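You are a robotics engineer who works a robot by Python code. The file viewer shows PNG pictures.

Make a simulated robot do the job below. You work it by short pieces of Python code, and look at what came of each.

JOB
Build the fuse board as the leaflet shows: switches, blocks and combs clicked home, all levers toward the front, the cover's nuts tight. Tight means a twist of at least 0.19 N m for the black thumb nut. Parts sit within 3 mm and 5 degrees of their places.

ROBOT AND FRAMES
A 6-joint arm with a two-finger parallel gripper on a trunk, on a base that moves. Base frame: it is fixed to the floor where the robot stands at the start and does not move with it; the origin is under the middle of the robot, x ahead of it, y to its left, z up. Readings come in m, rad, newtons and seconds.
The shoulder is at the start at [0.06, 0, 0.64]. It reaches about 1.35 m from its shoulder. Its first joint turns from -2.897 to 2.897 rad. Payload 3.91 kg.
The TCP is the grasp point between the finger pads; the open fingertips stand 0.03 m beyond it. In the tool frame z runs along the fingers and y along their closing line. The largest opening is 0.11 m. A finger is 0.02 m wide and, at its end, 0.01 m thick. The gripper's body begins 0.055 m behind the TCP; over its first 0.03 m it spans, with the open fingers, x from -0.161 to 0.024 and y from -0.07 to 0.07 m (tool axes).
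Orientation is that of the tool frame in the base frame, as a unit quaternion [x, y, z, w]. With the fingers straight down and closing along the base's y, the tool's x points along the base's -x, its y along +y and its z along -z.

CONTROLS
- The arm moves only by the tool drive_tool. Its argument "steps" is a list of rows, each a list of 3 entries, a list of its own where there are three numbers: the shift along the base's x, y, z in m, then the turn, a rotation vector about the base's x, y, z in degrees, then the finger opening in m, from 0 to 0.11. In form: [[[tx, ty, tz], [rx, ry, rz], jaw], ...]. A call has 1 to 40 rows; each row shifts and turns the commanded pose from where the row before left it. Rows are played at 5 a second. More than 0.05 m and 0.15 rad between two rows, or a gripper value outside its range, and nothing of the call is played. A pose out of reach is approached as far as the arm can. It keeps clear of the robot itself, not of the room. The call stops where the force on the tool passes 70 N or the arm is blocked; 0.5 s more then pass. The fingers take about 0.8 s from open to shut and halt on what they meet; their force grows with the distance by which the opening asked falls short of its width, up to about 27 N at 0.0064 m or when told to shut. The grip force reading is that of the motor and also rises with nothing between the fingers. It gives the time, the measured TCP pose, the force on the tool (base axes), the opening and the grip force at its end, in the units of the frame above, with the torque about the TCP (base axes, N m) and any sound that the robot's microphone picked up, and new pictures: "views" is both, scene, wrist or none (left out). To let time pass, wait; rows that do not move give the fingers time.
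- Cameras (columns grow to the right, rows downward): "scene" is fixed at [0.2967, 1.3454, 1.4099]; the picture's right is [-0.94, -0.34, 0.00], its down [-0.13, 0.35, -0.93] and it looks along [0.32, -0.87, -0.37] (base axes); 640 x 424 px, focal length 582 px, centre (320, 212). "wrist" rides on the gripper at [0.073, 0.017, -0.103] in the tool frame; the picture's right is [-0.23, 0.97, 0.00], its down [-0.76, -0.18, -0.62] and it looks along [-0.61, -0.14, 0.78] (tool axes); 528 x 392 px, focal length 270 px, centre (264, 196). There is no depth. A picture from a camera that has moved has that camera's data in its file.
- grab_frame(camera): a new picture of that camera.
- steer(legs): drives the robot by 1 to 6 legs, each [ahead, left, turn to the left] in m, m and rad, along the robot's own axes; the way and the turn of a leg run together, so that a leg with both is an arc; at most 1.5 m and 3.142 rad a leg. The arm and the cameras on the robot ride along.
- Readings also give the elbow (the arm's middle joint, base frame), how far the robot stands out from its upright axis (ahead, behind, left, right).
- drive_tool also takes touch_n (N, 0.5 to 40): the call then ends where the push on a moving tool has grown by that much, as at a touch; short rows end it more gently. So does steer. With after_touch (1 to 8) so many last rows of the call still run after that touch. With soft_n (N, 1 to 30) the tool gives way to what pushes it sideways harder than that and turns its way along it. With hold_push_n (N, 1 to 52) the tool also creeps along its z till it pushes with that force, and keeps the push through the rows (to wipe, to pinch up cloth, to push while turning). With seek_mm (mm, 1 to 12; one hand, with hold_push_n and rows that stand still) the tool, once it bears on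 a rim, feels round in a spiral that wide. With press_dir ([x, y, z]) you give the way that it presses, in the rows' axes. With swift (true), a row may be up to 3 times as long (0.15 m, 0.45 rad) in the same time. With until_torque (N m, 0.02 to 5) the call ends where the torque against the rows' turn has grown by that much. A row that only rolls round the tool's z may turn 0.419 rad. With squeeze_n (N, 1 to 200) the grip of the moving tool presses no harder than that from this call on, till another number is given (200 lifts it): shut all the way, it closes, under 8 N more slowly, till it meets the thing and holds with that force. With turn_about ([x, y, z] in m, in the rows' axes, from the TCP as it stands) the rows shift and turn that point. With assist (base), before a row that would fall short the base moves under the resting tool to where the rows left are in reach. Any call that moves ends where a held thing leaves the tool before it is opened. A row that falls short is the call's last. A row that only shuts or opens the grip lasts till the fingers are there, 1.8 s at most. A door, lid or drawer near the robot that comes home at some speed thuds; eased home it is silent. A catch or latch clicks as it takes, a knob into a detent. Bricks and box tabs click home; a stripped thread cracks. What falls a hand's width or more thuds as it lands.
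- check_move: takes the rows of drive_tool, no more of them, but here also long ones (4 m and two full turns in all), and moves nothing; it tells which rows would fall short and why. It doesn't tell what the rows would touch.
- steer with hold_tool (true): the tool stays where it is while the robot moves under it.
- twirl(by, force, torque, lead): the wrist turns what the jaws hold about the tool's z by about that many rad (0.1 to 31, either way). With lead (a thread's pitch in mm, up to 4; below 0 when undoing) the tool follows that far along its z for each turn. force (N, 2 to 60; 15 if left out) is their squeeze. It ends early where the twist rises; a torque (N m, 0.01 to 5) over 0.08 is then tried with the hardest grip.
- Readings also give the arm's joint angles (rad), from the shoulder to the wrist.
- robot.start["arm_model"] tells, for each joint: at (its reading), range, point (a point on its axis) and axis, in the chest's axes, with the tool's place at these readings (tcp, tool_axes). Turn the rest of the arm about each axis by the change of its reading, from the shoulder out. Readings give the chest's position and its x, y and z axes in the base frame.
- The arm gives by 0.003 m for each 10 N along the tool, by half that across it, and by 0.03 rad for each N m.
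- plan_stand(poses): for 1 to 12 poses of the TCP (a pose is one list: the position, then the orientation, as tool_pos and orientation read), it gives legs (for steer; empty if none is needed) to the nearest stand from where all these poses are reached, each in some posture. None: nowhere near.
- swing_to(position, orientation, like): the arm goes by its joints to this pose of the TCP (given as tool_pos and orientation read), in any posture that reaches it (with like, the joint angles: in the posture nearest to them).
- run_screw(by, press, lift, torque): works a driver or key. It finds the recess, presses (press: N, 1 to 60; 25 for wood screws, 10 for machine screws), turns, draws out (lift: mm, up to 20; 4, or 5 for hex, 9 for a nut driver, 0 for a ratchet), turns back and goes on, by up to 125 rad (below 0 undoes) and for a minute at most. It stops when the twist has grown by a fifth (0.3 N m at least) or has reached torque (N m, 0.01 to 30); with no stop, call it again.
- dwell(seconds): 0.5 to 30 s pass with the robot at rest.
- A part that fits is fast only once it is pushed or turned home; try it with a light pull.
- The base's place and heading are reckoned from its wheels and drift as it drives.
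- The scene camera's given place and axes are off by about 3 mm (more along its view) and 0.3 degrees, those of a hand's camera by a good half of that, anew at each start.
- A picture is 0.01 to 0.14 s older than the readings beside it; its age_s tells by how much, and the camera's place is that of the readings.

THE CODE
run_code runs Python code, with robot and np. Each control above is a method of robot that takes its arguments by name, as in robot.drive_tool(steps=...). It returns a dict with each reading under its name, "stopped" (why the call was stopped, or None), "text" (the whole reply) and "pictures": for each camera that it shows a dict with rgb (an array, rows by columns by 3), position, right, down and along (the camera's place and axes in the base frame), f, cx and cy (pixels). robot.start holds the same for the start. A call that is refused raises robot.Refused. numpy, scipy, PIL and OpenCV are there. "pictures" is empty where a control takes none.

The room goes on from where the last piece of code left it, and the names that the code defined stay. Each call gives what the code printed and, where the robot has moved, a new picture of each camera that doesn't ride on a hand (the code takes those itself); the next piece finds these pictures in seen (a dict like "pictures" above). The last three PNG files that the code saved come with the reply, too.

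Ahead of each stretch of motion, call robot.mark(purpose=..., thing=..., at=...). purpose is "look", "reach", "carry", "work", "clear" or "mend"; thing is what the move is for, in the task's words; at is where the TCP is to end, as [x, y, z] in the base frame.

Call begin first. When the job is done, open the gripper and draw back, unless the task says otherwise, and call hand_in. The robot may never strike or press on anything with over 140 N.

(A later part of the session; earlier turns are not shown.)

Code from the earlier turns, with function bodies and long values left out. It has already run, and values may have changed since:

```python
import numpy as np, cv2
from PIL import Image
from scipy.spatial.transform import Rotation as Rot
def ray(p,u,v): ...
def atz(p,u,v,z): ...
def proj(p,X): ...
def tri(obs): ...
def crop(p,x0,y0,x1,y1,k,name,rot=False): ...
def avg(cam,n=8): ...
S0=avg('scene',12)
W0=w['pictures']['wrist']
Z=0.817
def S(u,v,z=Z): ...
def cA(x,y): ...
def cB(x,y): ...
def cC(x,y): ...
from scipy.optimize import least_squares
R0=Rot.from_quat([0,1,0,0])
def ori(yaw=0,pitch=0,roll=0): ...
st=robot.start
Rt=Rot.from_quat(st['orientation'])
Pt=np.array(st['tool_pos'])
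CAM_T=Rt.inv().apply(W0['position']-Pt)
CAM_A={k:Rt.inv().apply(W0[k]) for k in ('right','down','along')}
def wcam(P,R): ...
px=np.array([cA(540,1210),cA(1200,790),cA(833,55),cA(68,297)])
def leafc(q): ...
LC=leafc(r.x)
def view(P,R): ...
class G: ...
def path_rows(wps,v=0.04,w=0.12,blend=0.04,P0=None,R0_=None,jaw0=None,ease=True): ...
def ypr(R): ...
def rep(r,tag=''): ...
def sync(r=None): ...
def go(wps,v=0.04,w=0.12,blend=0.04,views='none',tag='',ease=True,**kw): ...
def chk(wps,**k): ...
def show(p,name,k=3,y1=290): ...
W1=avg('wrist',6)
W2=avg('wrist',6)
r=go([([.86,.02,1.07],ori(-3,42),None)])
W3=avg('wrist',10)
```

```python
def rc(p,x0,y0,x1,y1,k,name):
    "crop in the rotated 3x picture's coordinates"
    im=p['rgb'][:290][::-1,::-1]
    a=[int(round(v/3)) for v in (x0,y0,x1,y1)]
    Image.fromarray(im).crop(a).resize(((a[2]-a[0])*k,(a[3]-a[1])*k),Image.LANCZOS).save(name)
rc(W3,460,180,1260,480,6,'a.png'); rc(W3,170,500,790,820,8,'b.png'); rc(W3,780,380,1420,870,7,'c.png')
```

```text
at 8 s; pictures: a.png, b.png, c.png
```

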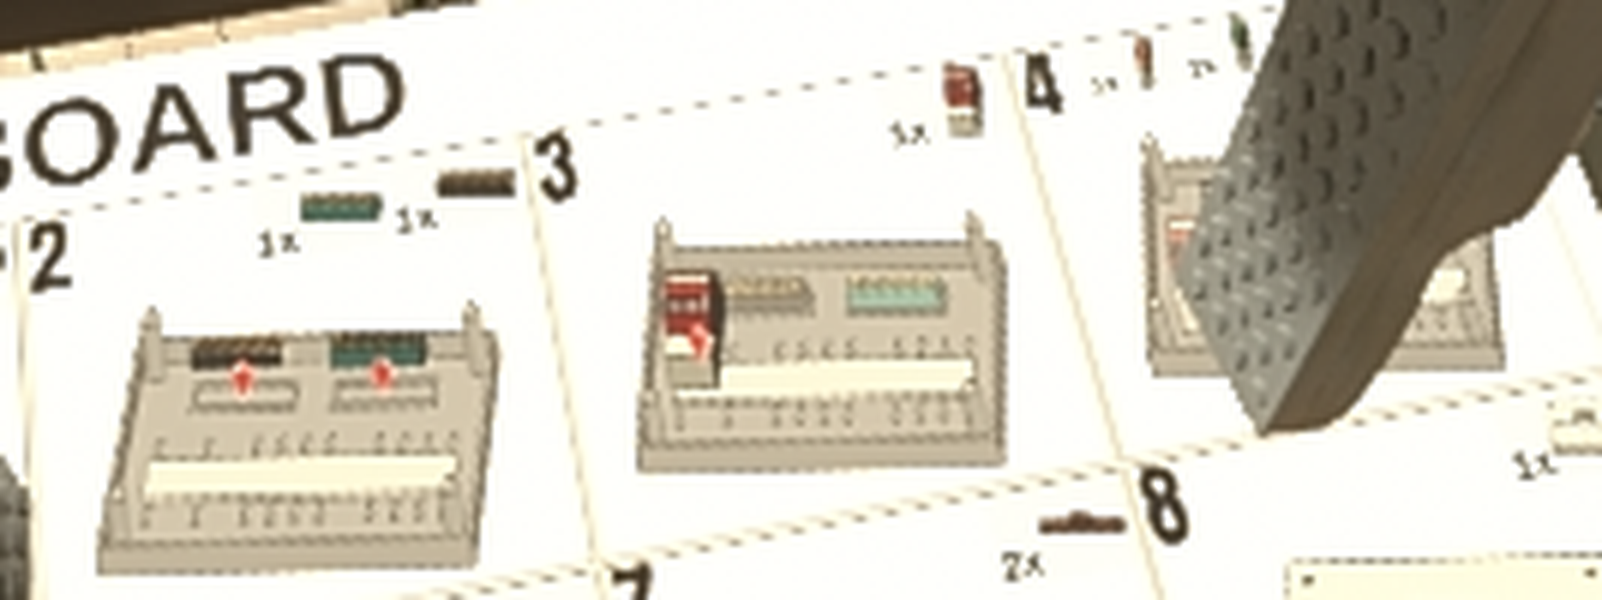

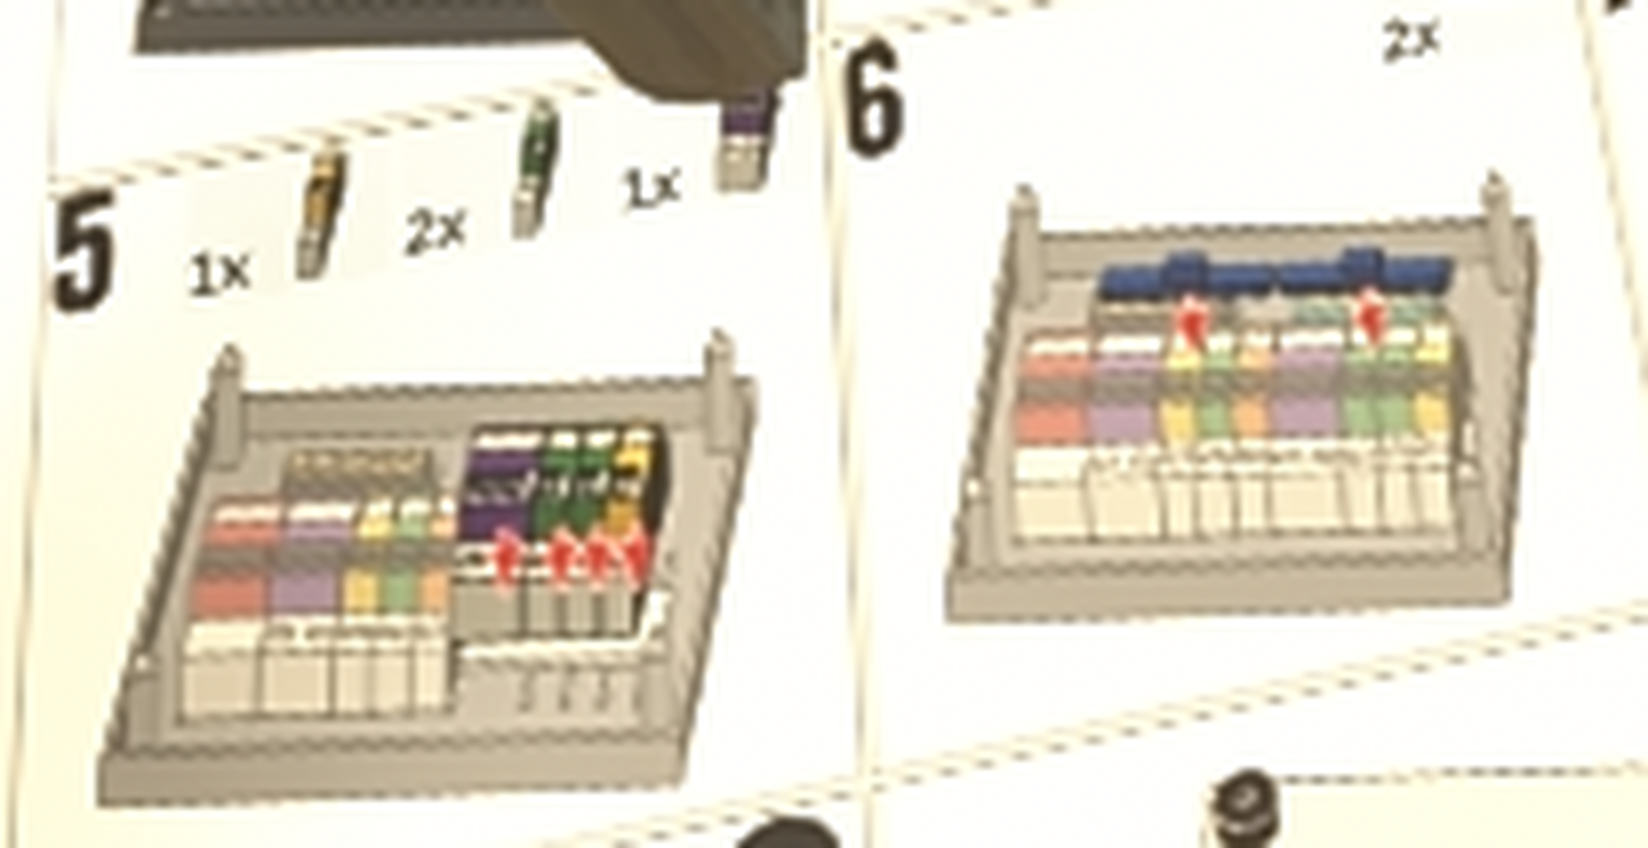

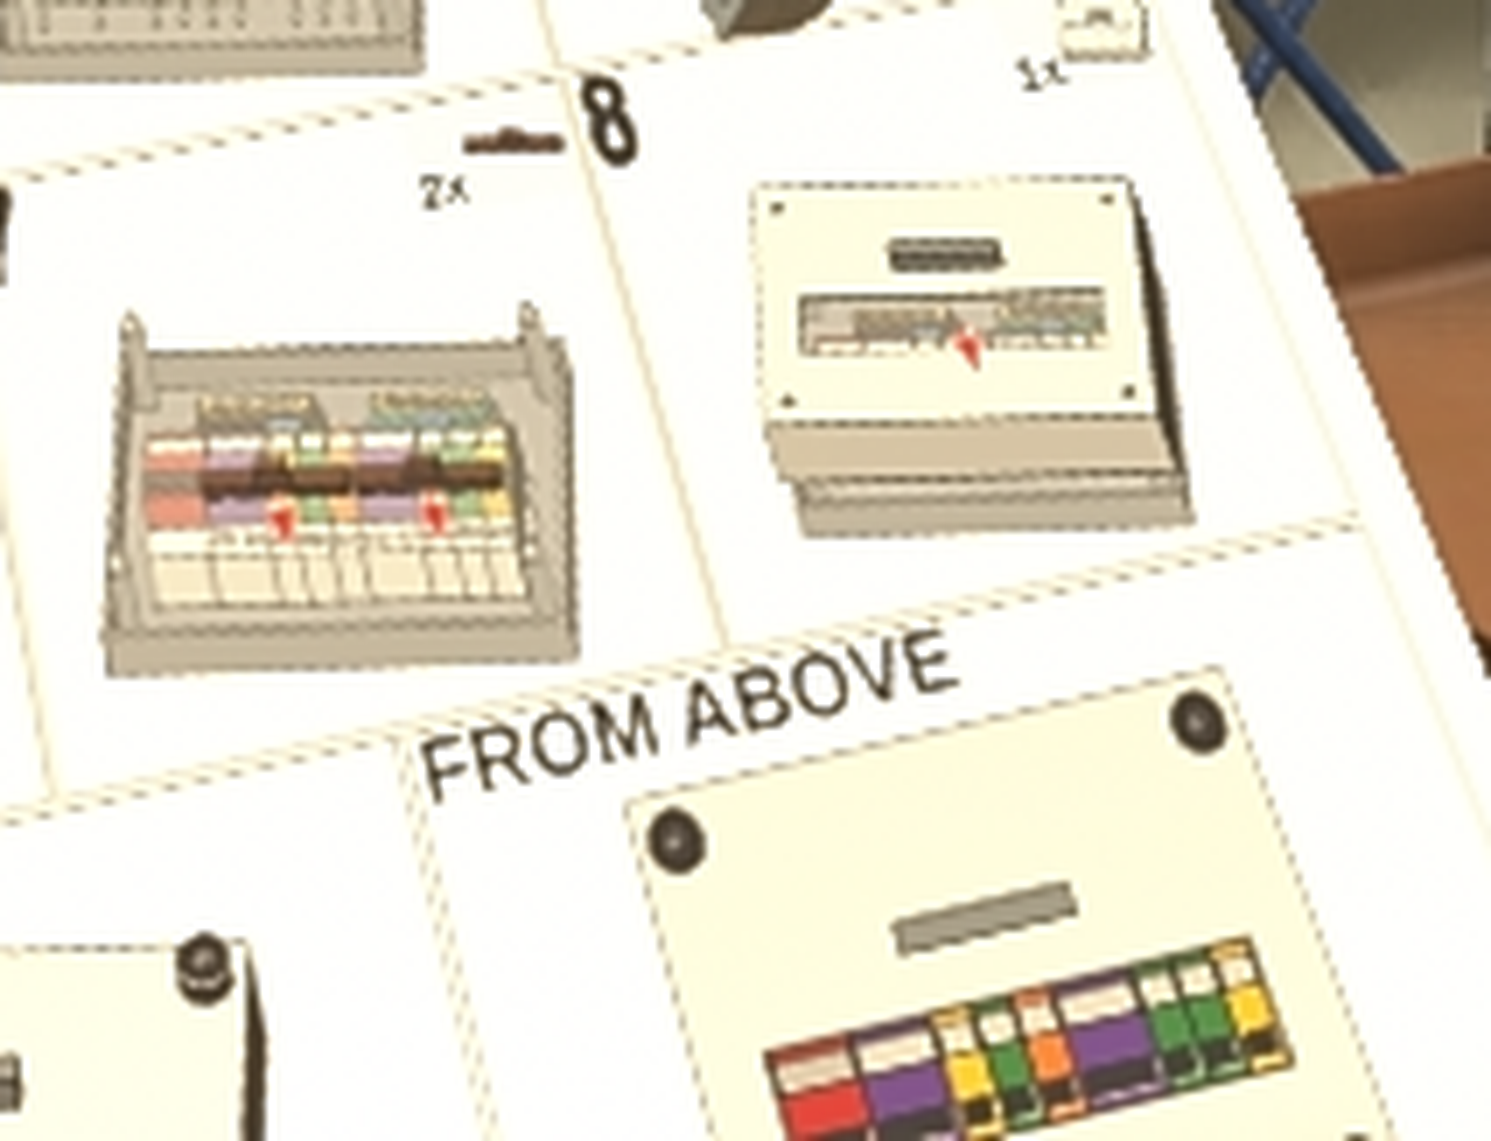

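```python
robot.mark(purpose='reach',thing='terminal blocks',at=[.79,-.26,.98])
r=go([([.835,-.06,1.04],ori(0,27),None)])
W4=avg('wrist',6); show(W4,'a.png')
r=go([([.79,-.26,.98],ori(-3,0),None)])
W5=avg('wrist',6); show(W5,'b.png')
```

```text
t 9.1 pos [0.8332, -0.0602, 1.0412] ypr [-0.25 27.07  0.06] F [0.4, 0.4, 0.3] M [0.0, -0.04, -0.01] w 0.1099 gf 0.0 | stop: None | {"joints allow a turn about the tool's z of": [2.967, -2.793]}
 t 11.9 pos [0.7877, -0.26, 0.9818] ypr [-2.86  0.11  0.12] F [0.1, -0.6, -0.2] M [-0.01, 0.0, 0.0] w 0.1099 gf 0.0 | stop: None | {"joints allow a turn about the tool's z of": [3.142, -2.618]}
at 12 s; pictures: scene, a.png, b.png
```

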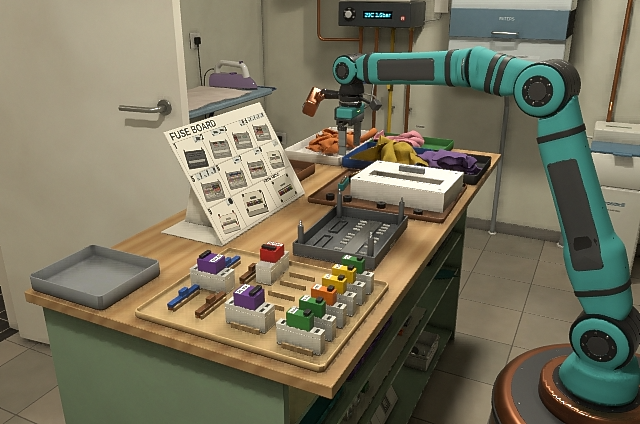

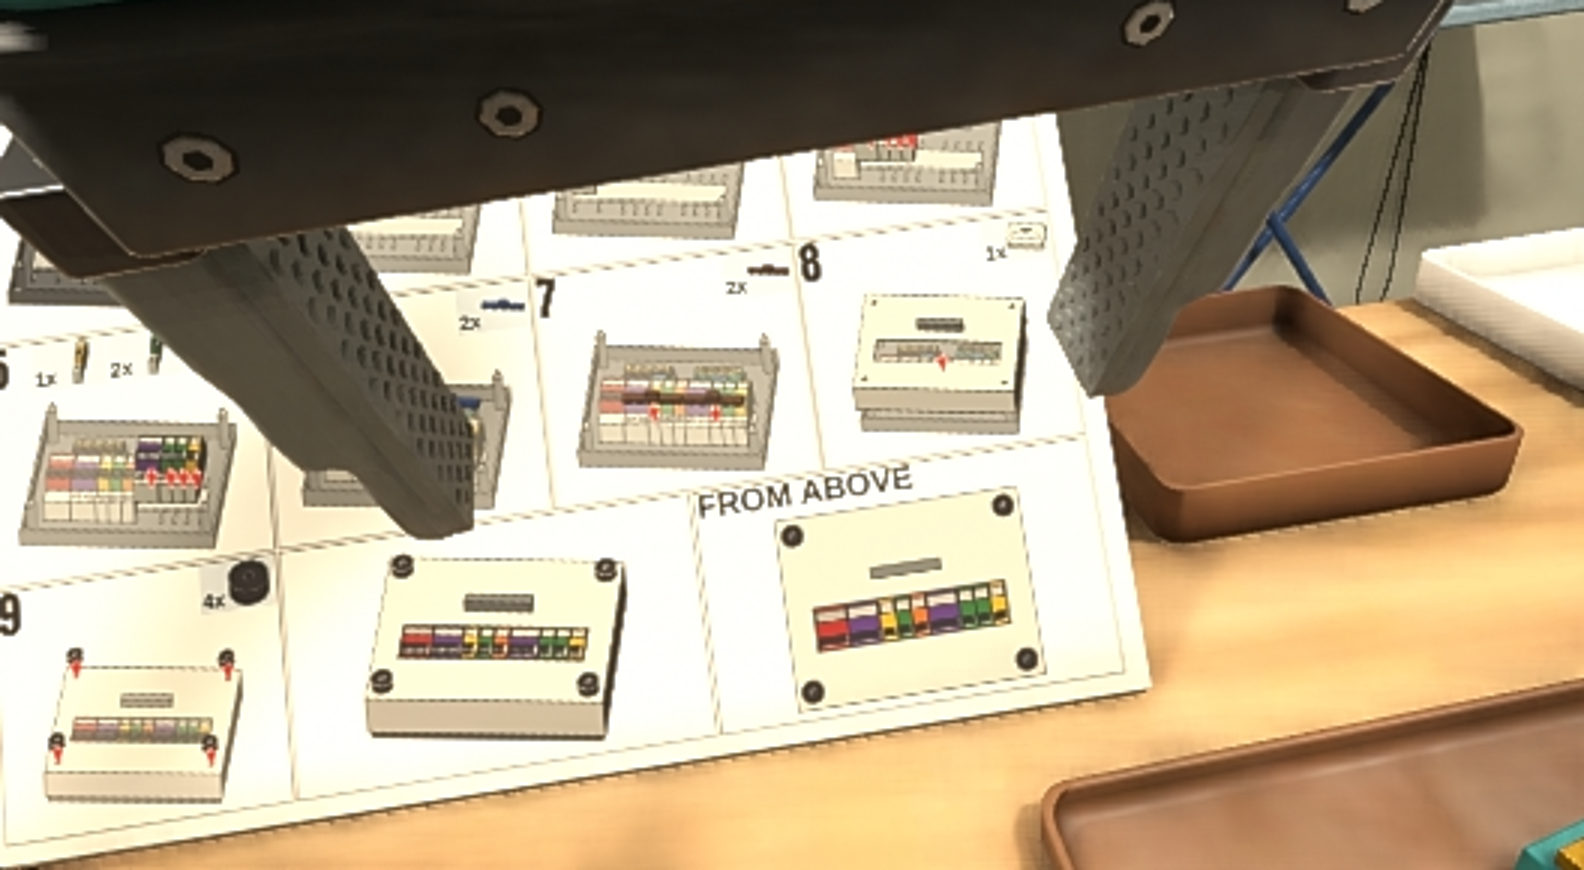

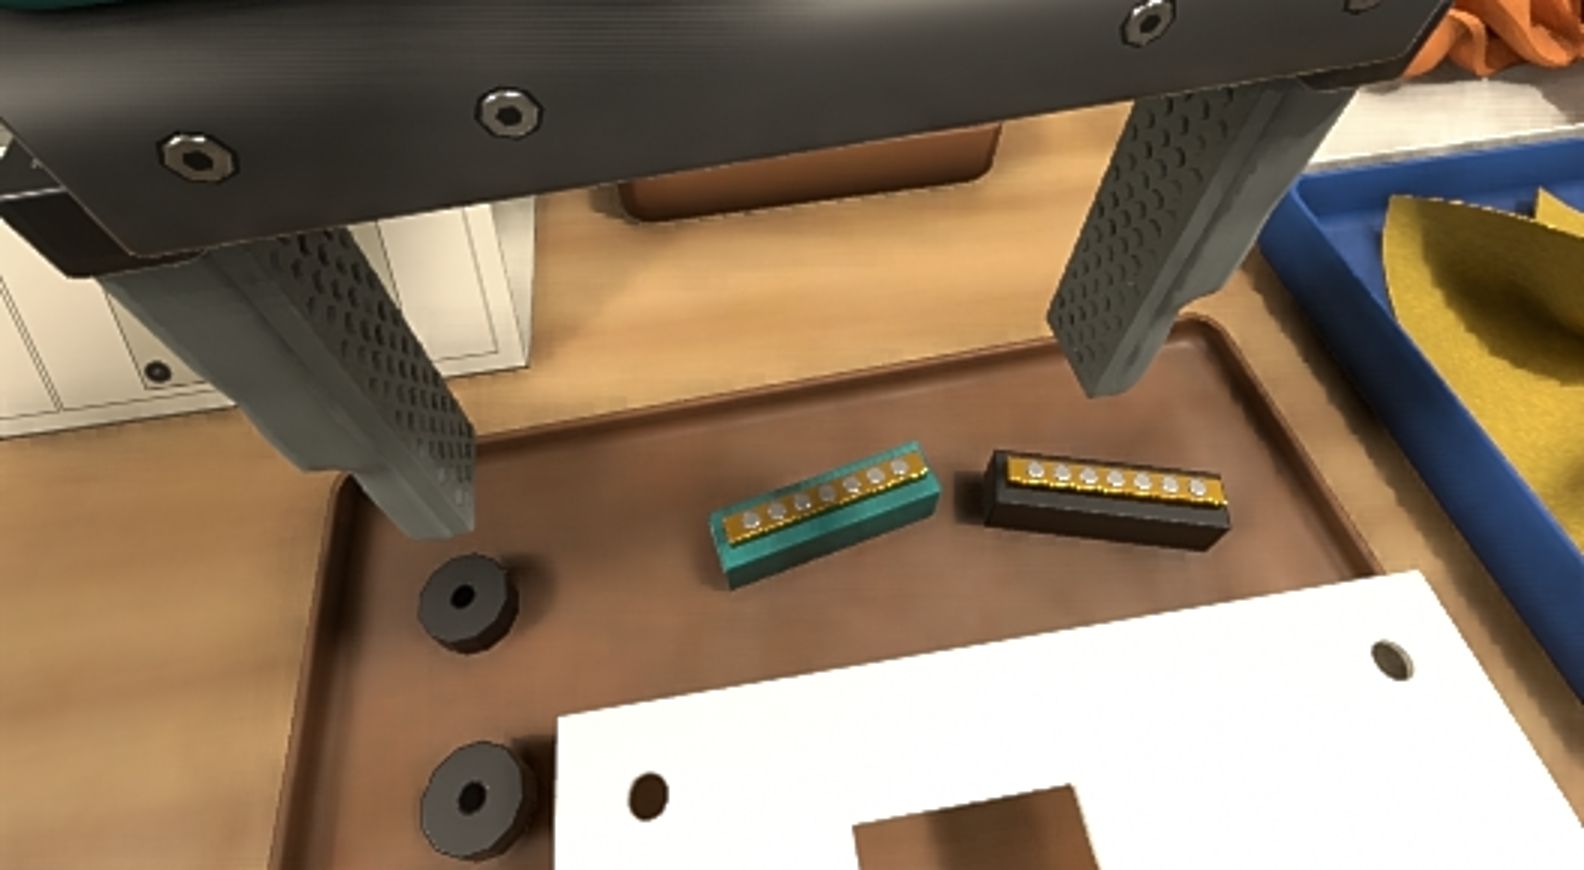

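```python
from PIL import ImageDraw
def U(X,Y): return (528-X/3,290-Y/3)
def rect(p,z,x0,x1,y0,y1,name=None,res=0.0002,grid=0.01,gain=1,polys=(),frame=None):
    "top view: up=+x, left=+y. frame=(origin xy, yaw deg) for local coords"
    xs=np.arange(x1,x0,-res)-res/2; ys=np.arange(y1,y0,-res)-res/2
    XX,YY=np.meshgrid(xs,ys,indexing='ij')
    if frame is not None:
        a=np.radians(frame[1]); XX,YY=frame[0][0]+XX*np.cos(a)-YY*np.sin(a),frame[0][1]+XX*np.sin(a)+YY*np.cos(a)
    uv=proj(p,np.stack([XX,YY,np.full_like(XX,z)],-1))-0.5
    im=cv2.remap(p['rgb'],uv[...,0].astype(np.float32),uv[...,1].astype(np.float32),cv2.INTER_CUBIC)
    I=Image.fromarray(np.clip(im*float(gain),0,255).astype(np.uint8)); d=ImageDraw.Draw(I,'RGBA')
    if grid:
        for x in np.arange(np.ceil(x0/grid-1e-9)*grid,x1,grid):
            r_=(x1-x)/res; d.line([(0,r_),(I.width,r_)],fill=(255,0,255,70)); d.text((2,r_),'%.0f'%(x*1000),fill=(255,255,0,255))
        for y in np.arange(np.ceil(y0/grid-1e-9)*grid,y1,grid):
            c=(y1-y)/res; d.line([(c,0),(c,I.height)],fill=(255,0,255,70)); d.text((c+2,2),'%.0f'%(y*1000),fill=(255,255,0,255))
    for pl in polys: d.line([((y1-q[1])/res,(x1-q[0])/res) for q in pl],fill=(0,255,0,200))
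    if name: I.save(name)
    return I
def zoom(p,X0,Y0,X1,Y1,k,name=None,gain=1,segs=(),pts=(),gamma=1):
    "wrist: coords of the rotated 3x picture; ticks in those coords"
    im=p['rgb'][:290][::-1,::-1]
    a=[int(round(v/3)) for v in (X0,Y0,X1,Y1)]
    im=np.clip(255*(im/255.*gain)**gamma,0,255).astype(np.uint8)
    I=Image.fromarray(im).crop(a).resize(((a[2]-a[0])*k,(a[3]-a[1])*k),Image.BICUBIC); d=ImageDraw.Draw(I,'RGBA')
    f=lambda uv:((528-uv[0]-a[0])*k,(290-uv[1]-a[1])*k)
    for s_ in segs: d.line([f(q) for q in proj(p,np.array(s_))],fill=(0,255,0,170))
    for q in pts:
        x,y=f(proj(p,q)); d.line([(x-5,y),(x+5,y)],fill=(255,0,0,255)); d.line([(x,y-5),(x,y+5)],fill=(255,0,0,255))
    if name: I.save(name)
    G.zo=(a[0],a[1],k)
    return lambda x,y,a=a,k=k:(528-a[0]-x/k,290-a[1]-y/k)
zA=zoom(W5,660,390,1290,630,8,'a.png',gain=1.3)
zB=zoom(W2,450,300,1230,840,6,'b.png',gain=1.2)
zC=zoom(W1,1110,90,1584,660,7,'c.png',gain=1.2)
```

```text
at 12 s; pictures: a.png, b.png, c.png
```

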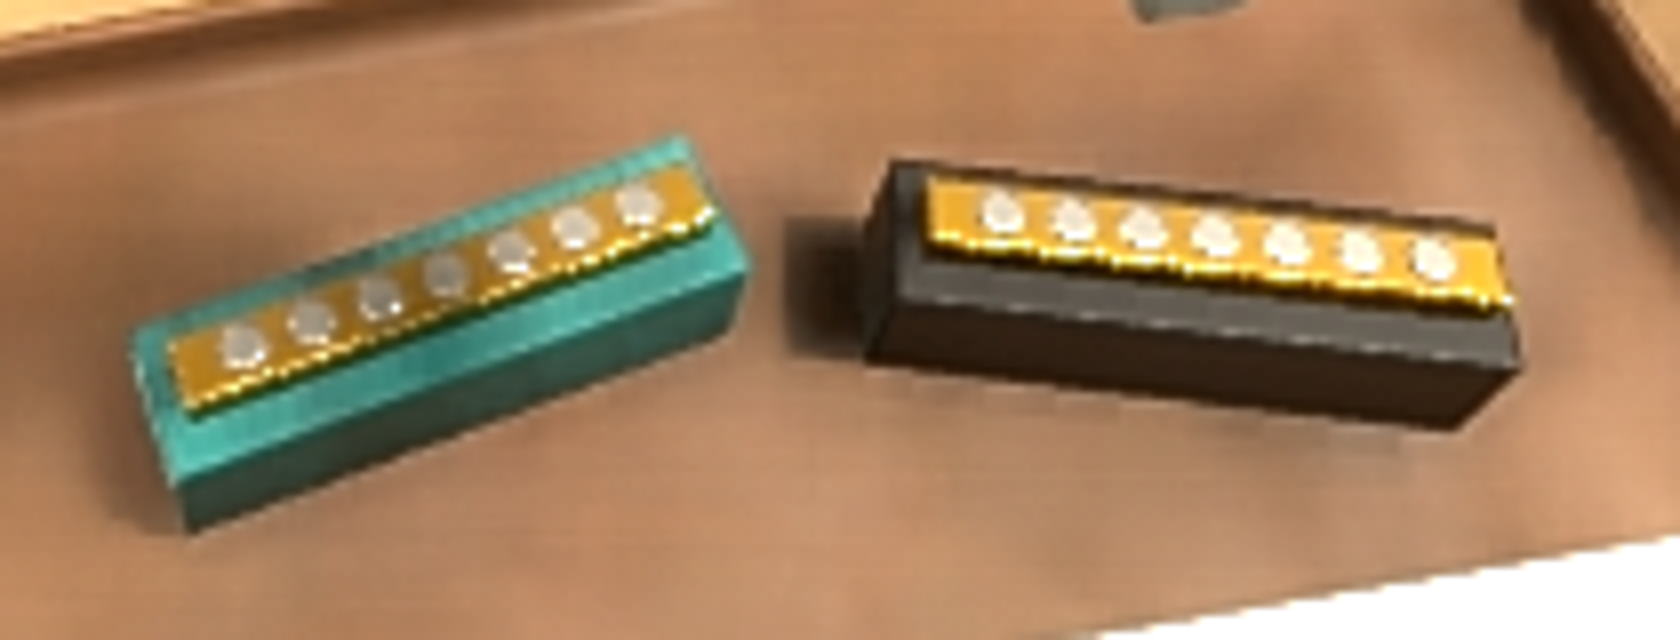

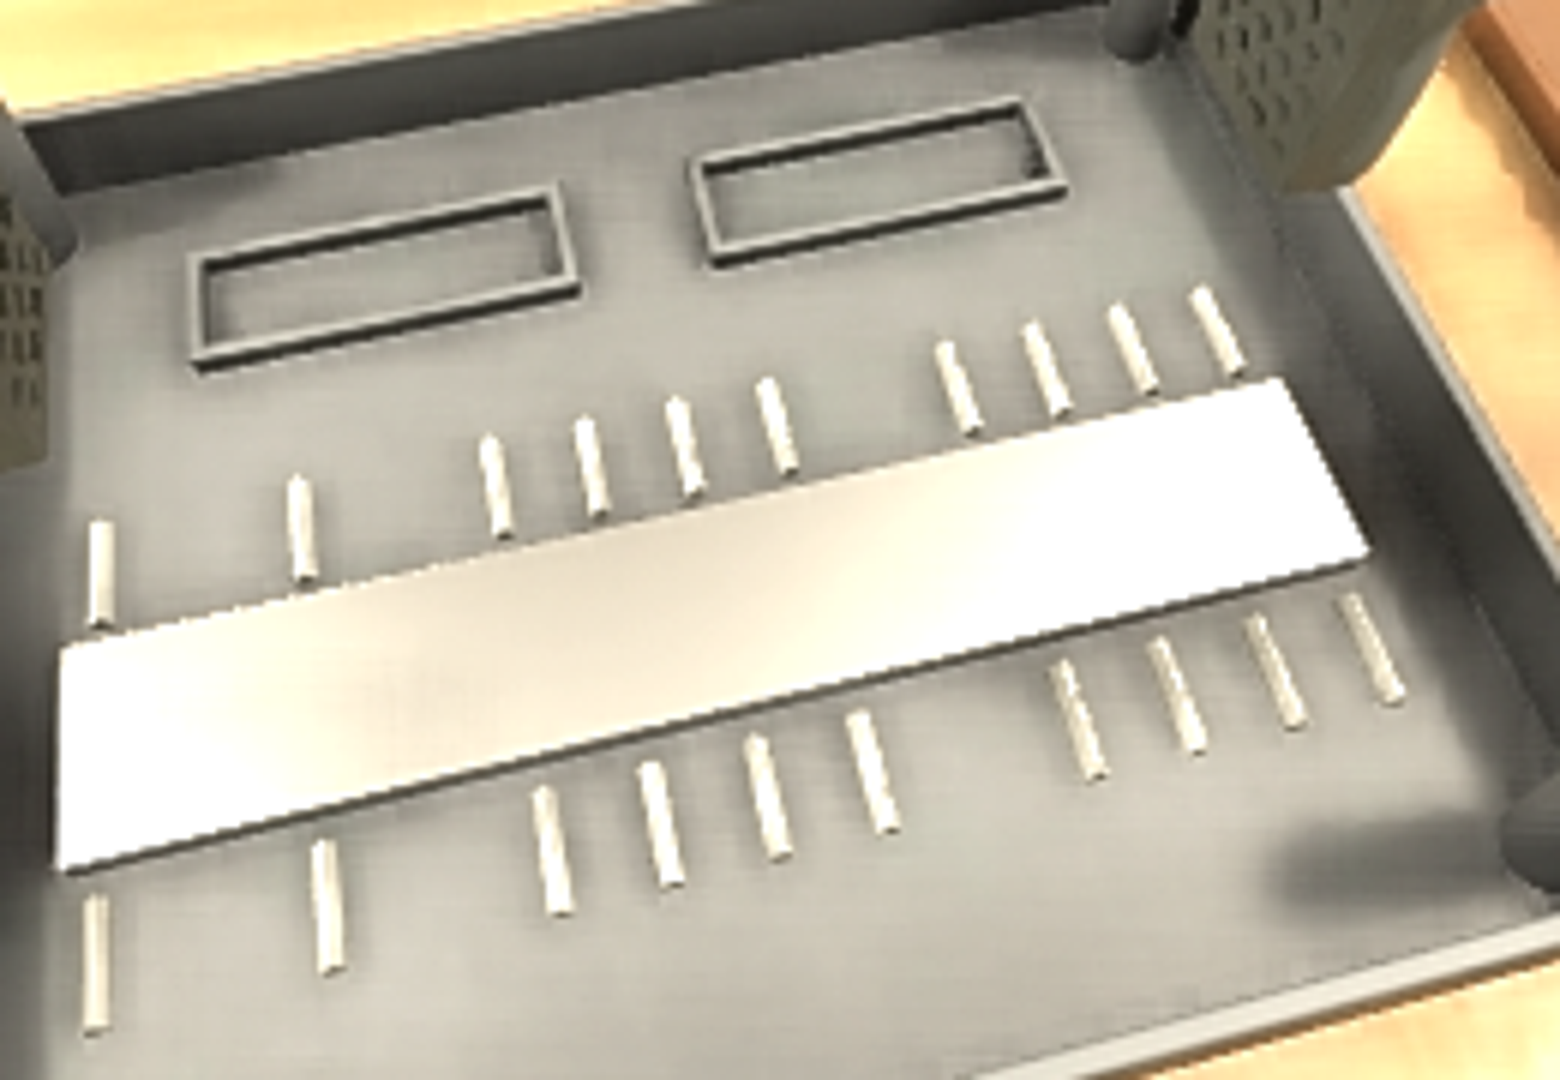

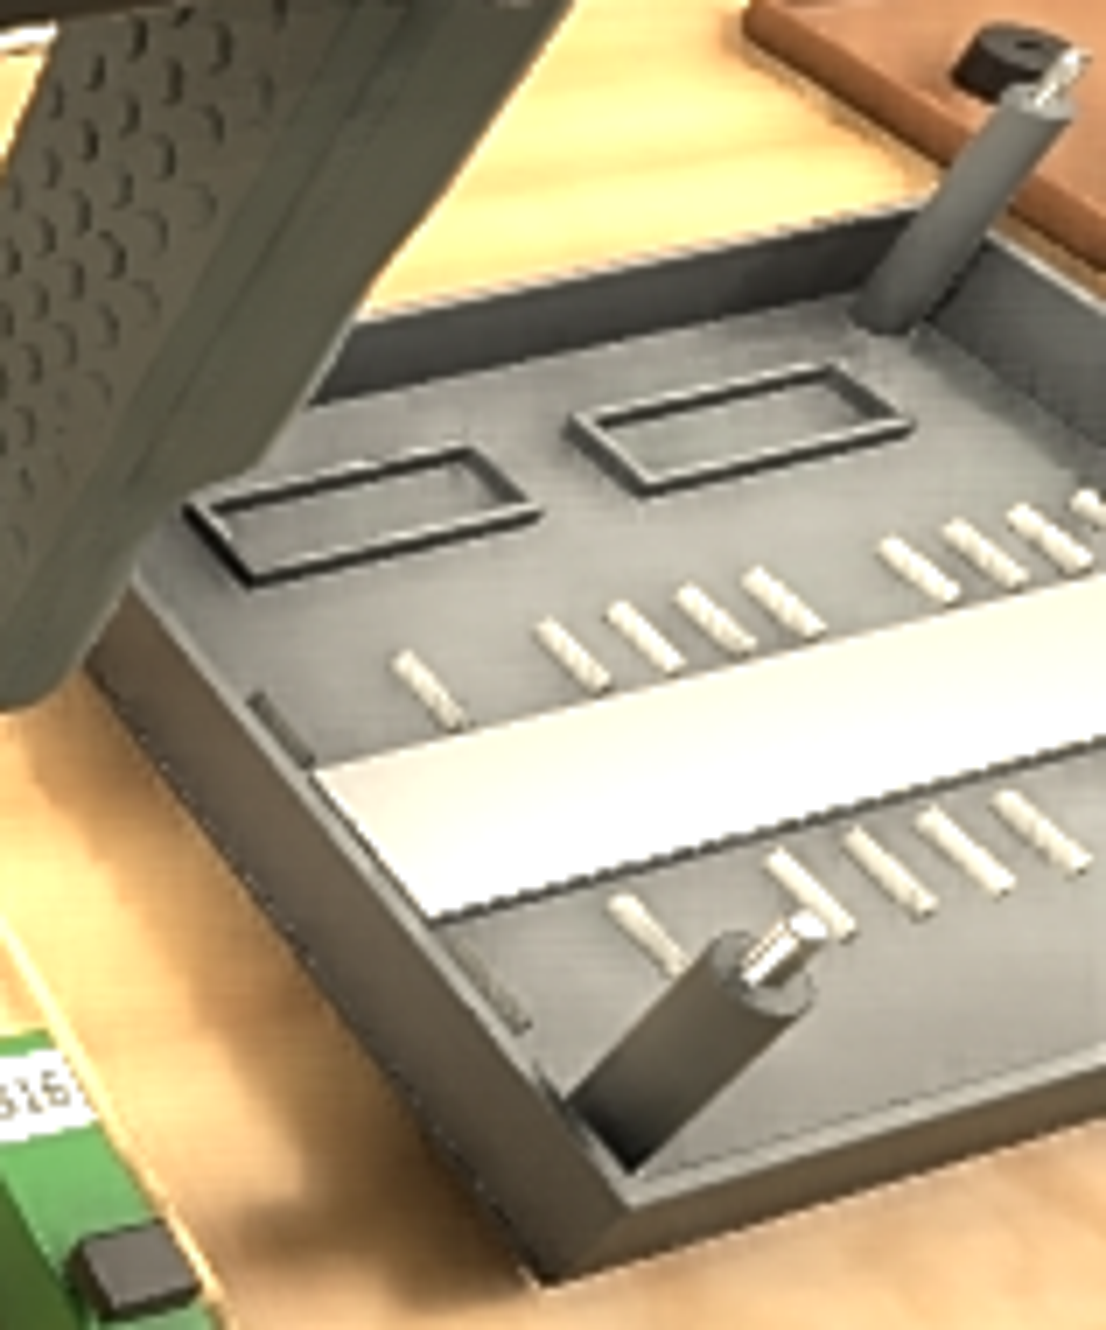

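```python
np.set_printoptions(precision=4,suppress=True,linewidth=160)
pairs={'pL_bl':((186,254),(188,503)),'pL_br':((558,183),(473,443)),'pL_fr':((581,282),(541,507)),'pL_fl':((192,361),(252,573)),
'pR_bl':((690,156),(570,413)),'pR_br':((1024,94),(836,359)),'pR_fr':((1068,183),(915,420)),'pR_fl':((709,256),(648,485)),
'rail_bl':((61,646),(314,770)),'rail_fl':((56,868),(432,918))}
F={}
for k,(a,b) in pairs.items():
    X,e=tri([(W2,*zB(*a)),(W1,*zC(*b))]); F[k]=X; print(k,X,np.round(e,4))
print('stud BR',tri([(W2,*U(1056,192)),(W1,*zC(1075,58)),(S0,*cC(478,315))]))
print('stud FL',tri([(W1,*zC(808,926)),(S0,*cC(728,660))]))
print('stud FR',tri([(W2,*U(1349,649)),(S0,*cC(977,387))]))
print('stud BL',tri([(W2,*U(401,303)),(S0,*cC(165,568))]))
print('base bottom FL',tri([(W1,*zC(548,1287)),(S0,*cC(760,958))]),atz(W1,*zC(548,1287),.817))
print('base top FL',tri([(W1,*zC(632,1208)),(S0,*cC(760,862))]))
print('base top FR',tri([(W2,*U(1327,742)),(S0,*cC(1021,528))]))
print('nut1 hole',tri([(W5,*U(462,595)),(S0,*cC(403,352)),(W1,*zC(1027,45))]))
print('nut2 hole',tri([(W5,*U(472,797)),(S0,*cC(541,368))]))
print('nut3 hole',tri([(W2,*U(1371,400)),(S0,*cC(811,419))]))
print('nut4 hole',tri([(W2,*U(1567,696)),(S0,*cC(1105,478))]))
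print('cover corner',tri([(W5,*U(557,716)),(S0,*cC(565,232)),(W2,*U(1346,128))]))
print('cover corner2',tri([(W5,*U(1418,569)),(S0,*cC(785,84))]))
print('cover hole',tri([(W5,*U(648,796)),(S0,*cC(631,218)),(W2,*U(1411,149))]))
print('cover hole2',tri([(W5,*U(1392,660)),(S0,*cC(802,98))]))
```

```text
pL_bl [0.745  0.1745 0.8322] [0.0002 0.0002]
pL_br [0.7404 0.0977 0.8313] [0.0004 0.0004]
pL_fr [0.7177 0.0985 0.8305] [0.0004 0.0004]
pL_fl [0.7213 0.1754 0.8322] [0.0005 0.0005]
pR_bl [0.74   0.0691 0.8315] [0.0004 0.0004]
pR_br [ 0.7336 -0.0051  0.8325] [0. 0.]
pR_fr [ 0.7113 -0.0053  0.831 ] [0.0004 0.0004]
pR_fl [0.7145 0.0723 0.8324] [0. 0.]
rail_bl [0.6718 0.2011 0.8345] [0.0001 0.0001]
rail_fl [0.637  0.2033 0.8339] [0.0001 0.0001]
stud BR (array([ 0.7483, -0.0412,  0.9005]), [0.0012943214006454027, 0.002256119410828157, 0.0025079933630032104])
stud FL (array([0.5943, 0.2043, 0.897 ]), [0.0005240327808956196, 0.000524032780895509])
stud FR (array([ 0.5773, -0.0342,  0.8965]), [0.001384481408363388, 0.0013844814083634313])
stud BL (array([0.762 , 0.2049, 0.9017]), [0.0011820345597277956, 0.001182034559727895])
base bottom FL (array([0.5779, 0.2238, 0.8178]), [0.00024525817583881783, 0.000245258175838642]) [0.5783 0.2233 0.817 ]
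base top FL (array([0.5788, 0.2226, 0.8464]), [0.00022264531793469625, 0.00022264531793460865])
base top FR (array([ 0.5622, -0.0438,  0.8467]), [0.001555228813748503, 0.0015552288137483925])
nut1 hole (array([ 0.8171, -0.1655,  0.8366]), [0.0008682867820592914, 0.0022684965261641587, 0.002147676268309564])
nut2 hole (array([ 0.7645, -0.1653,  0.8346]), [1.0761080639016648e-05, 1.076108063868078e-05])
nut3 hole (array([ 0.6619, -0.1564,  0.8314]), [0.00018262881786956637, 0.0001826288178698579])
nut4 hole (array([ 0.5522, -0.1355,  0.8319]), [0.0014909643857879738, 0.0014909643857880439])
cover corner (array([ 0.7665, -0.1988,  0.8791]), [0.0010905601918264072, 0.0033500517862768238, 0.003655728314618319])
cover corner2 (array([ 0.7409, -0.4149,  0.8739]), [0.0004639195622360169, 0.0004639195622357146])
cover hole (array([ 0.7459, -0.2159,  0.8804]), [0.0009038691055745074, 0.002463625718215967, 0.0026913848895968547])
cover hole2 (array([ 0.7258, -0.3897,  0.877 ]), [0.002055451106365373, 0.0020554511063655603])
at 12 s; pictures: none, as the robot has not moved
```

```python
def Rz(a): return Rot.from_euler('z',a,degrees=True)
def loc(c,yaw,v): return np.array(c)+Rz(yaw).apply(v)
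# block corners: (sx,sy,top) sx=+1 far, sy=+1 left
teal=[((1,1,1),(134,330)),((1,-1,1),(688,135)),((-1,-1,1),(752,263)),((-1,1,1),(173,483)),((-1,1,0),(190,534)),((-1,-1,0),(728,334))]
dark=[((1,1,1),(891,158)),((1,-1,1),(1492,225)),((-1,-1,1),(1523,367)),((-1,1,1),(894,299)),((-1,1,0),(867,362)),((-1,-1,0),(1457,433))]
for z0 in (.819,.822,.825):
    def res(q):
        o=[]
        for ob,k in ((teal,0),(dark,3)):
            for (sx,sy,t),uv in ob: o+=list(proj(W5,loc([q[k],q[k+1],z0],q[k+2],[sx*q[6]/2,sy*q[7]/2,t*q[8]]))-zA(*uv))
        return o
    r=least_squares(res,[.81,-.28,0,.8,-.37,-20,.018,.07,.02]); print(z0,r.x,np.std(r.fun))
for k in ('pL_bl','pL_br','pL_fr','pL_fl','pR_bl','pR_br','pR_fr','pR_fl'): print(k,atz(W2,*zB(*pairs[k][0]),.8315))
for a in ((61,646),(56,868),(1279,378),(1370,551)): print('rail',atz(W2,*zB(*a),.834))
rect(W2,.8315,.60,.77,-.05,.22,'a.png',gain=1.2)
```

```text
0.819 [  0.8146  -0.2788   4.4584   0.7939  -0.3677 -23.0734   0.0184   0.0728   0.0201] 0.2750547118704645
0.822 [  0.8135  -0.2783   4.4584   0.793   -0.3663 -23.0734   0.0182   0.072    0.0199] 0.2750547118732672
0.825 [  0.8123  -0.2779   4.4584   0.7921  -0.3648 -23.0734   0.018    0.0711   0.0197] 0.27505471188173997
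pL_bl [0.7457 0.1746 0.8315]
pL_br [0.7408 0.0977 0.8315]
pL_fr [0.7166 0.0986 0.8315]
pL_fl [0.7212 0.1755 0.8315]
pR_bl [0.7395 0.0691 0.8315]
pR_br [ 0.7343 -0.0055  0.8315]
pR_fr [ 0.7105 -0.0051  0.8315]
pR_fl [0.7151 0.0722 0.8315]
rail [0.6719 0.2013 0.834 ]
rail [0.6371 0.2032 0.834 ]
rail [ 0.6578 -0.0239  0.834 ]
rail [ 0.6237 -0.0227  0.834 ]
at 12 s; pictures: a.png
```

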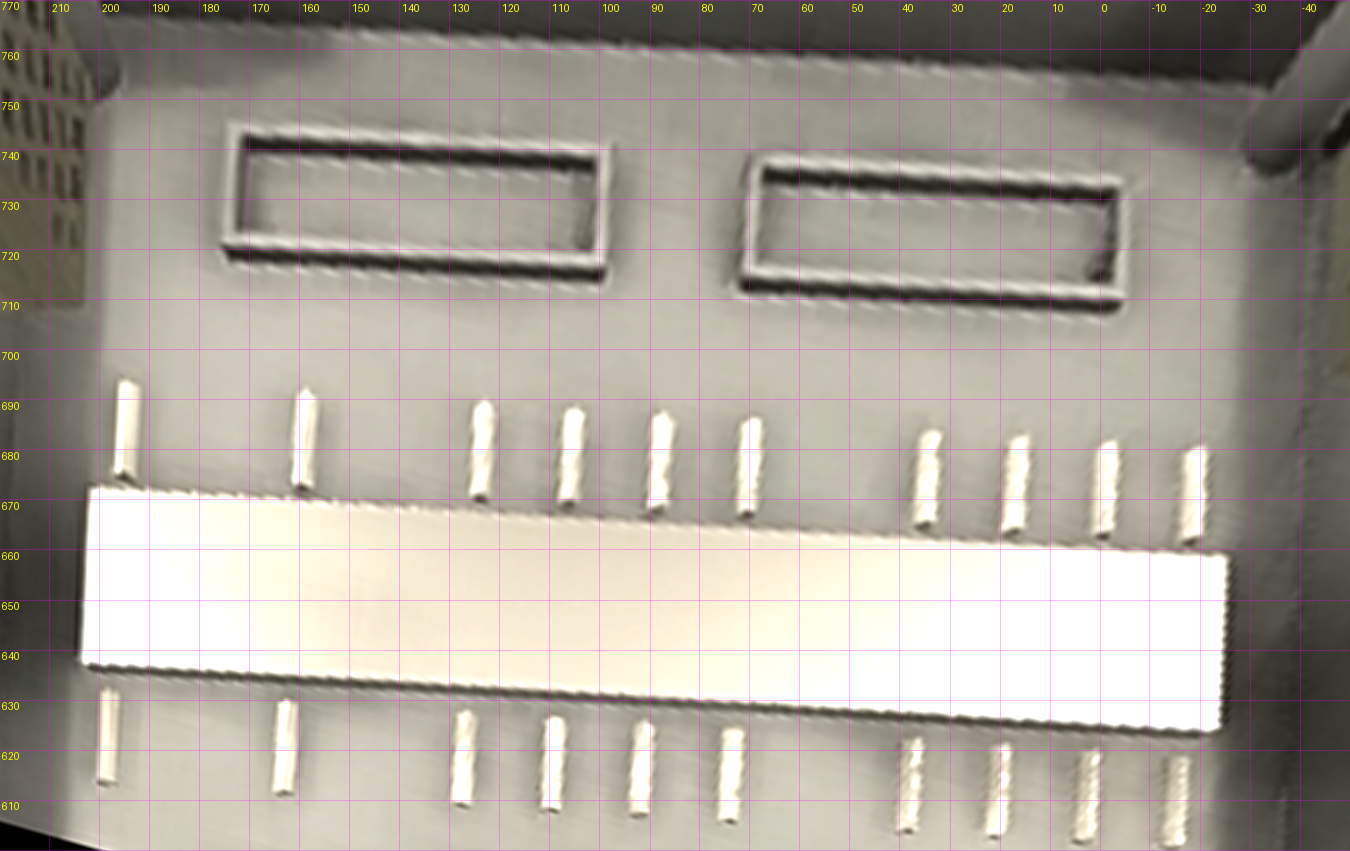

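```python
def toolpose(p):
    M=np.array([p['right'],p['down'],p['along']]).T; A=np.array([CAM_A['right'],CAM_A['down'],CAM_A['along']]).T
    R=Rot.from_matrix(M@np.linalg.inv(A)); return np.array(p['position'])-R.apply(CAM_T),R
def boxsegs(c,R,h):
    c=np.array(c); s=[]
    for ax in range(3):
        o=[i for i in range(3) if i!=ax]
        for a in (-1,1):
            for b in (-1,1):
                v=np.zeros((2,3)); v[:,ax]=(-h[ax],h[ax]); v[:,o[0]]=a*h[o[0]]; v[:,o[1]]=b*h[o[1]]; s.append(c+R.apply(v))
    return s
def fingers(p,wd):
    P,R=toolpose(p); s=[]
    for sg in (-1,1): s+=boxsegs(P+R.apply([0,sg*(wd/2+.005),0]),R,[.01,.005,.03])
    return s
print(toolpose(W5)[0],ypr(toolpose(W5)[1]))
zA=zoom(W5,180,200,540,570,9,'a.png',gain=1.5,segs=fingers(W5,.11))
zB=zoom(W5,1000,70,1360,430,9,'b.png',gain=1.5,segs=fingers(W5,.11))
zC=zoom(W2,520,330,1020,510,10,'c.png',gain=1.5)
```

```text
[ 0.7877 -0.2611  0.9819] [-2.9348  0.0045  0.1092]
at 12 s; pictures: a.png, b.png, c.png
```

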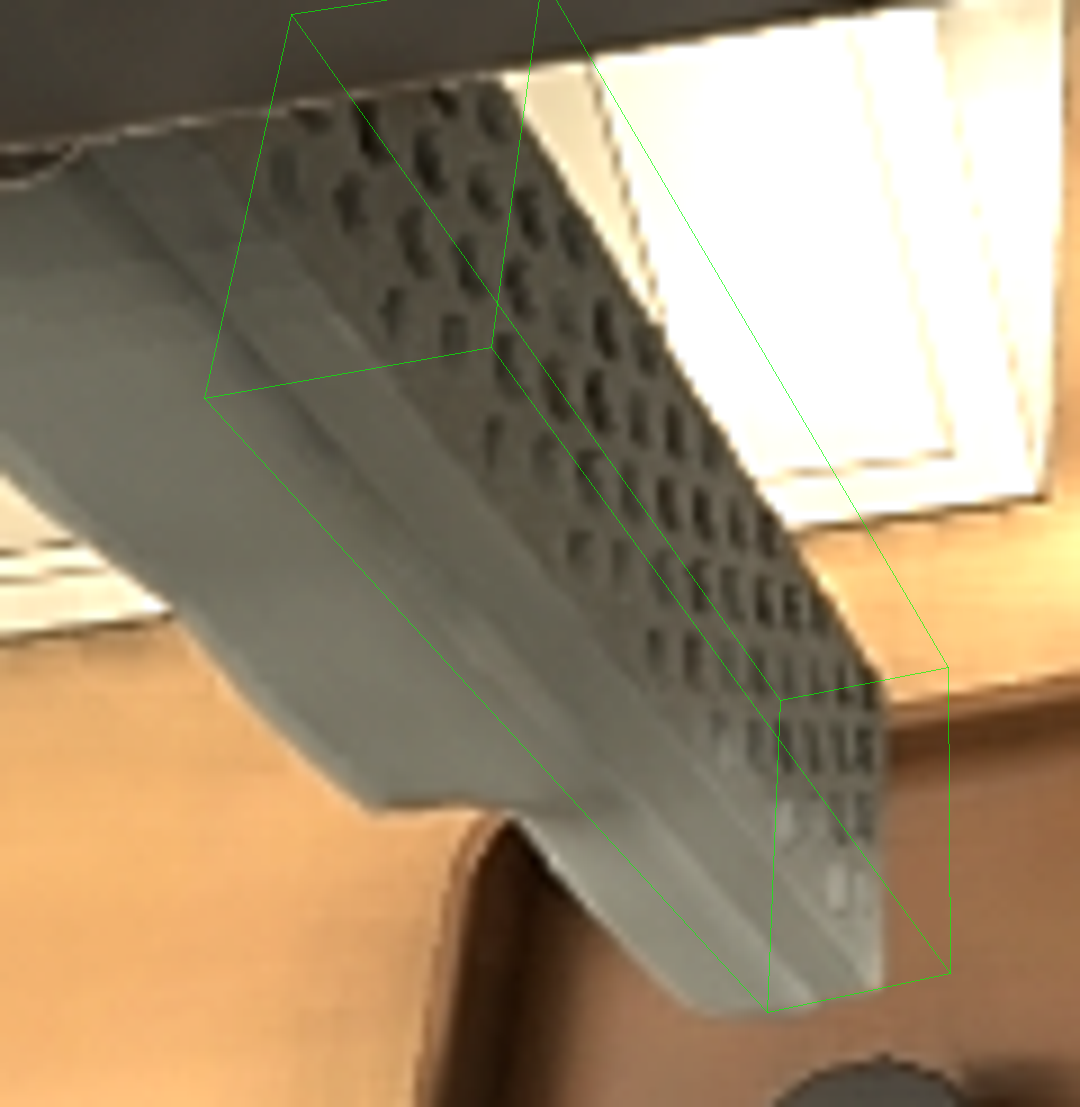

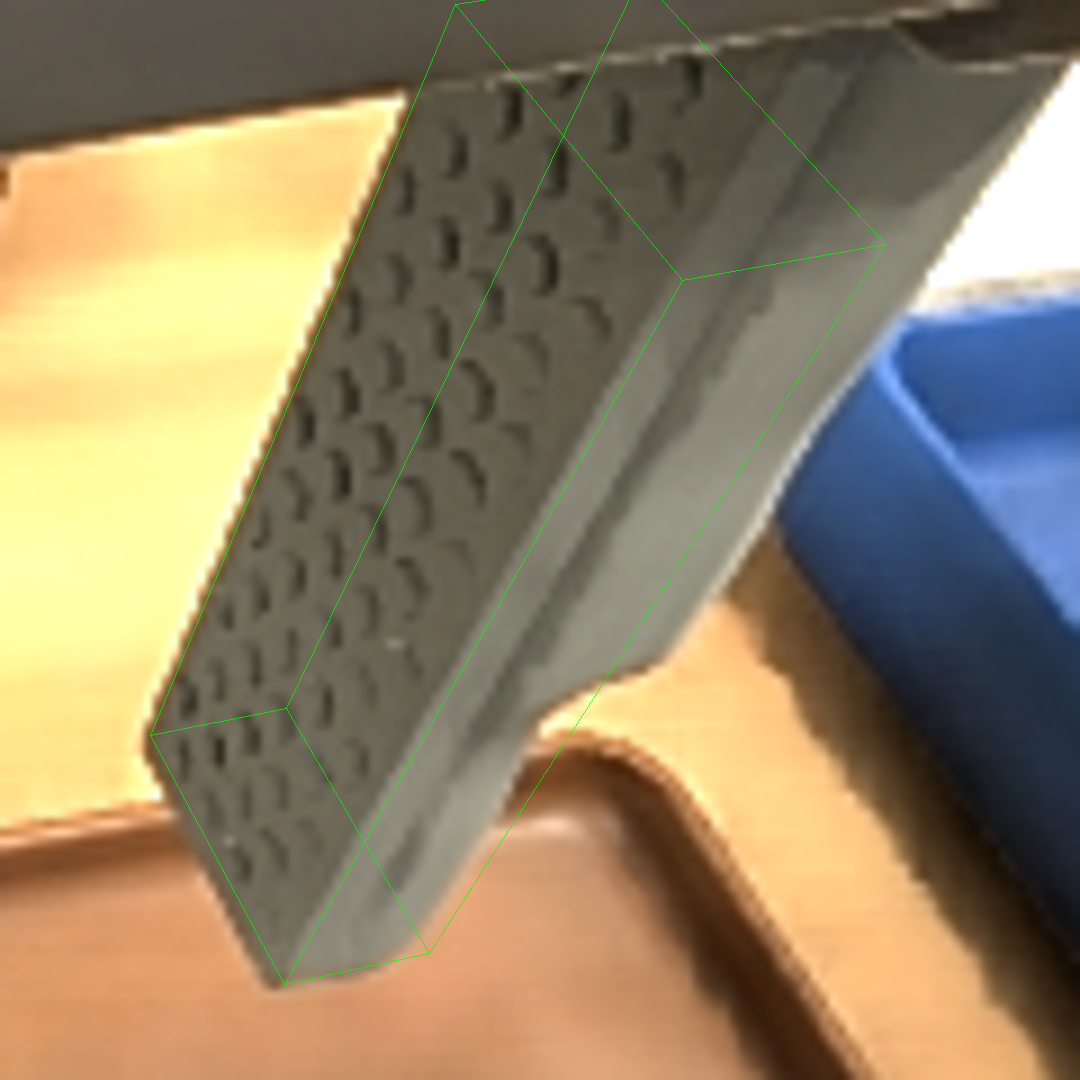

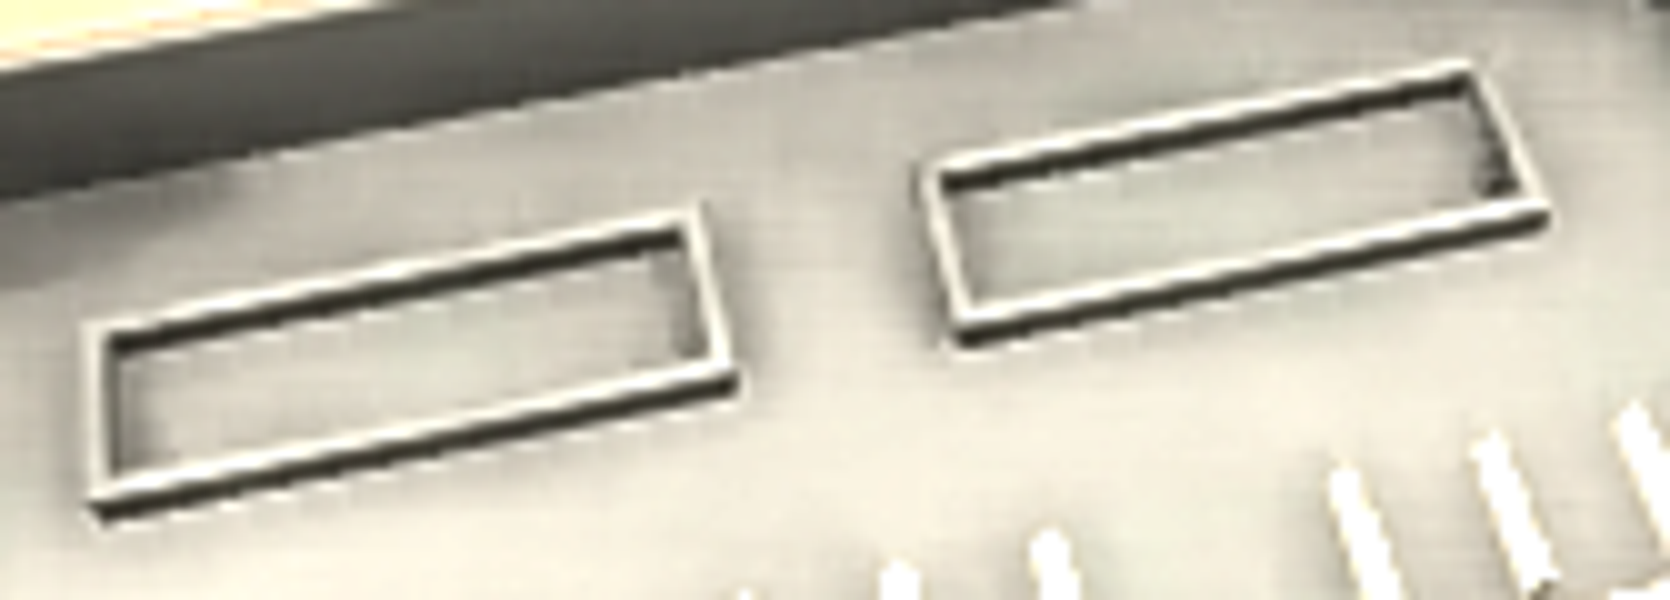

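```python
rd=[(W0,[0.3156,0.554,1.0832],(0,0,0)),(W1,[0.6003,0.4425,1.0604],(-4.93,7.69,-.13)),(W2,[0.6286,0.0993,1.0199],(-2.87,1.94,.28)),(W3,[0.8584,0.0188,1.0715],(-3.35,41.83,.42)),(W4,[0.8332,-0.0602,1.0412],(-.25,27.07,.06)),(W5,[0.7877,-0.26,0.9818],(-2.86,.11,.12))]
for p,P,e in rd:
    R=ori(*e); print(R.inv().apply(p['position']-np.array(P)),R.inv().apply(p['right']),R.inv().apply(p['along']))
for i in range(4):
    q=robot.grab_frame(camera='wrist'); print(q['pictures']['wrist']['position'],q['pictures']['wrist']['along'],q['text'])
print(G.last['text'])
```

```text
[ 0.0733  0.0182 -0.1034] [-0.227   0.9739 -0.0007] [-0.6061 -0.1408  0.7827]
[ 0.0731  0.0159 -0.1017] [-0.2269  0.974  -0.0005] [-0.6081 -0.1413  0.7812]
[ 0.0724  0.0175 -0.1035] [-0.2273  0.9738  0.0007] [-0.6071 -0.1421  0.7818]
[ 0.0747  0.0181 -0.1045] [-0.2266  0.974   0.0016] [-0.6077 -0.1426  0.7813]
[ 0.0751  0.0169 -0.1051] [-0.2253  0.9743  0.002 ] [-0.6065 -0.1418  0.7823]
[ 0.0732  0.0172 -0.1035] [-0.2283  0.9736 -0.0005] [-0.606  -0.1417  0.7827]
[ 0.7152 -0.2394  1.0852] [ 0.5998 -0.1702 -0.7818] taken
[ 0.7152 -0.2394  1.0852] [ 0.5998 -0.1702 -0.7818] taken
[ 0.7152 -0.2394  1.0852] [ 0.5998 -0.1702 -0.7818] taken
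[ 0.7152 -0.2394  1.0852] [ 0.5998 -0.1702 -0.7818] taken
clock: 11.9
tool_pos: [0.7877, -0.26, 0.9818]
orientation: [0.025, 1.0, 0.001, 0.001]
force: [0.1, -0.6, -0.2]
moment: [-0.01, 0.0, 0.0]
grip_width: 0.1099
finger_force: 0.0
joint angles: [0.344, 0.298, 0.0, 1.361, 0.002, 1.477, -0.293]
elbow: [0.2661, -0.0737, 1.1921]
joints allow a turn about the tool's z of: [3.142, -2.618]
robot x, y, heading: [-0.0006, 0.0013, 0.0]
stands out: [0.95, 0.305, 0.305, 0.339]
chest position: [0.0619, -0.0002, 0.6388]
chest axes: [[1.0, 0.0, -0.0042], [0.0, 1.0, 0.0012], [0.0042, -0.0012, 1.0]]
at 12 s; pictures: none, as the robot has not moved
```

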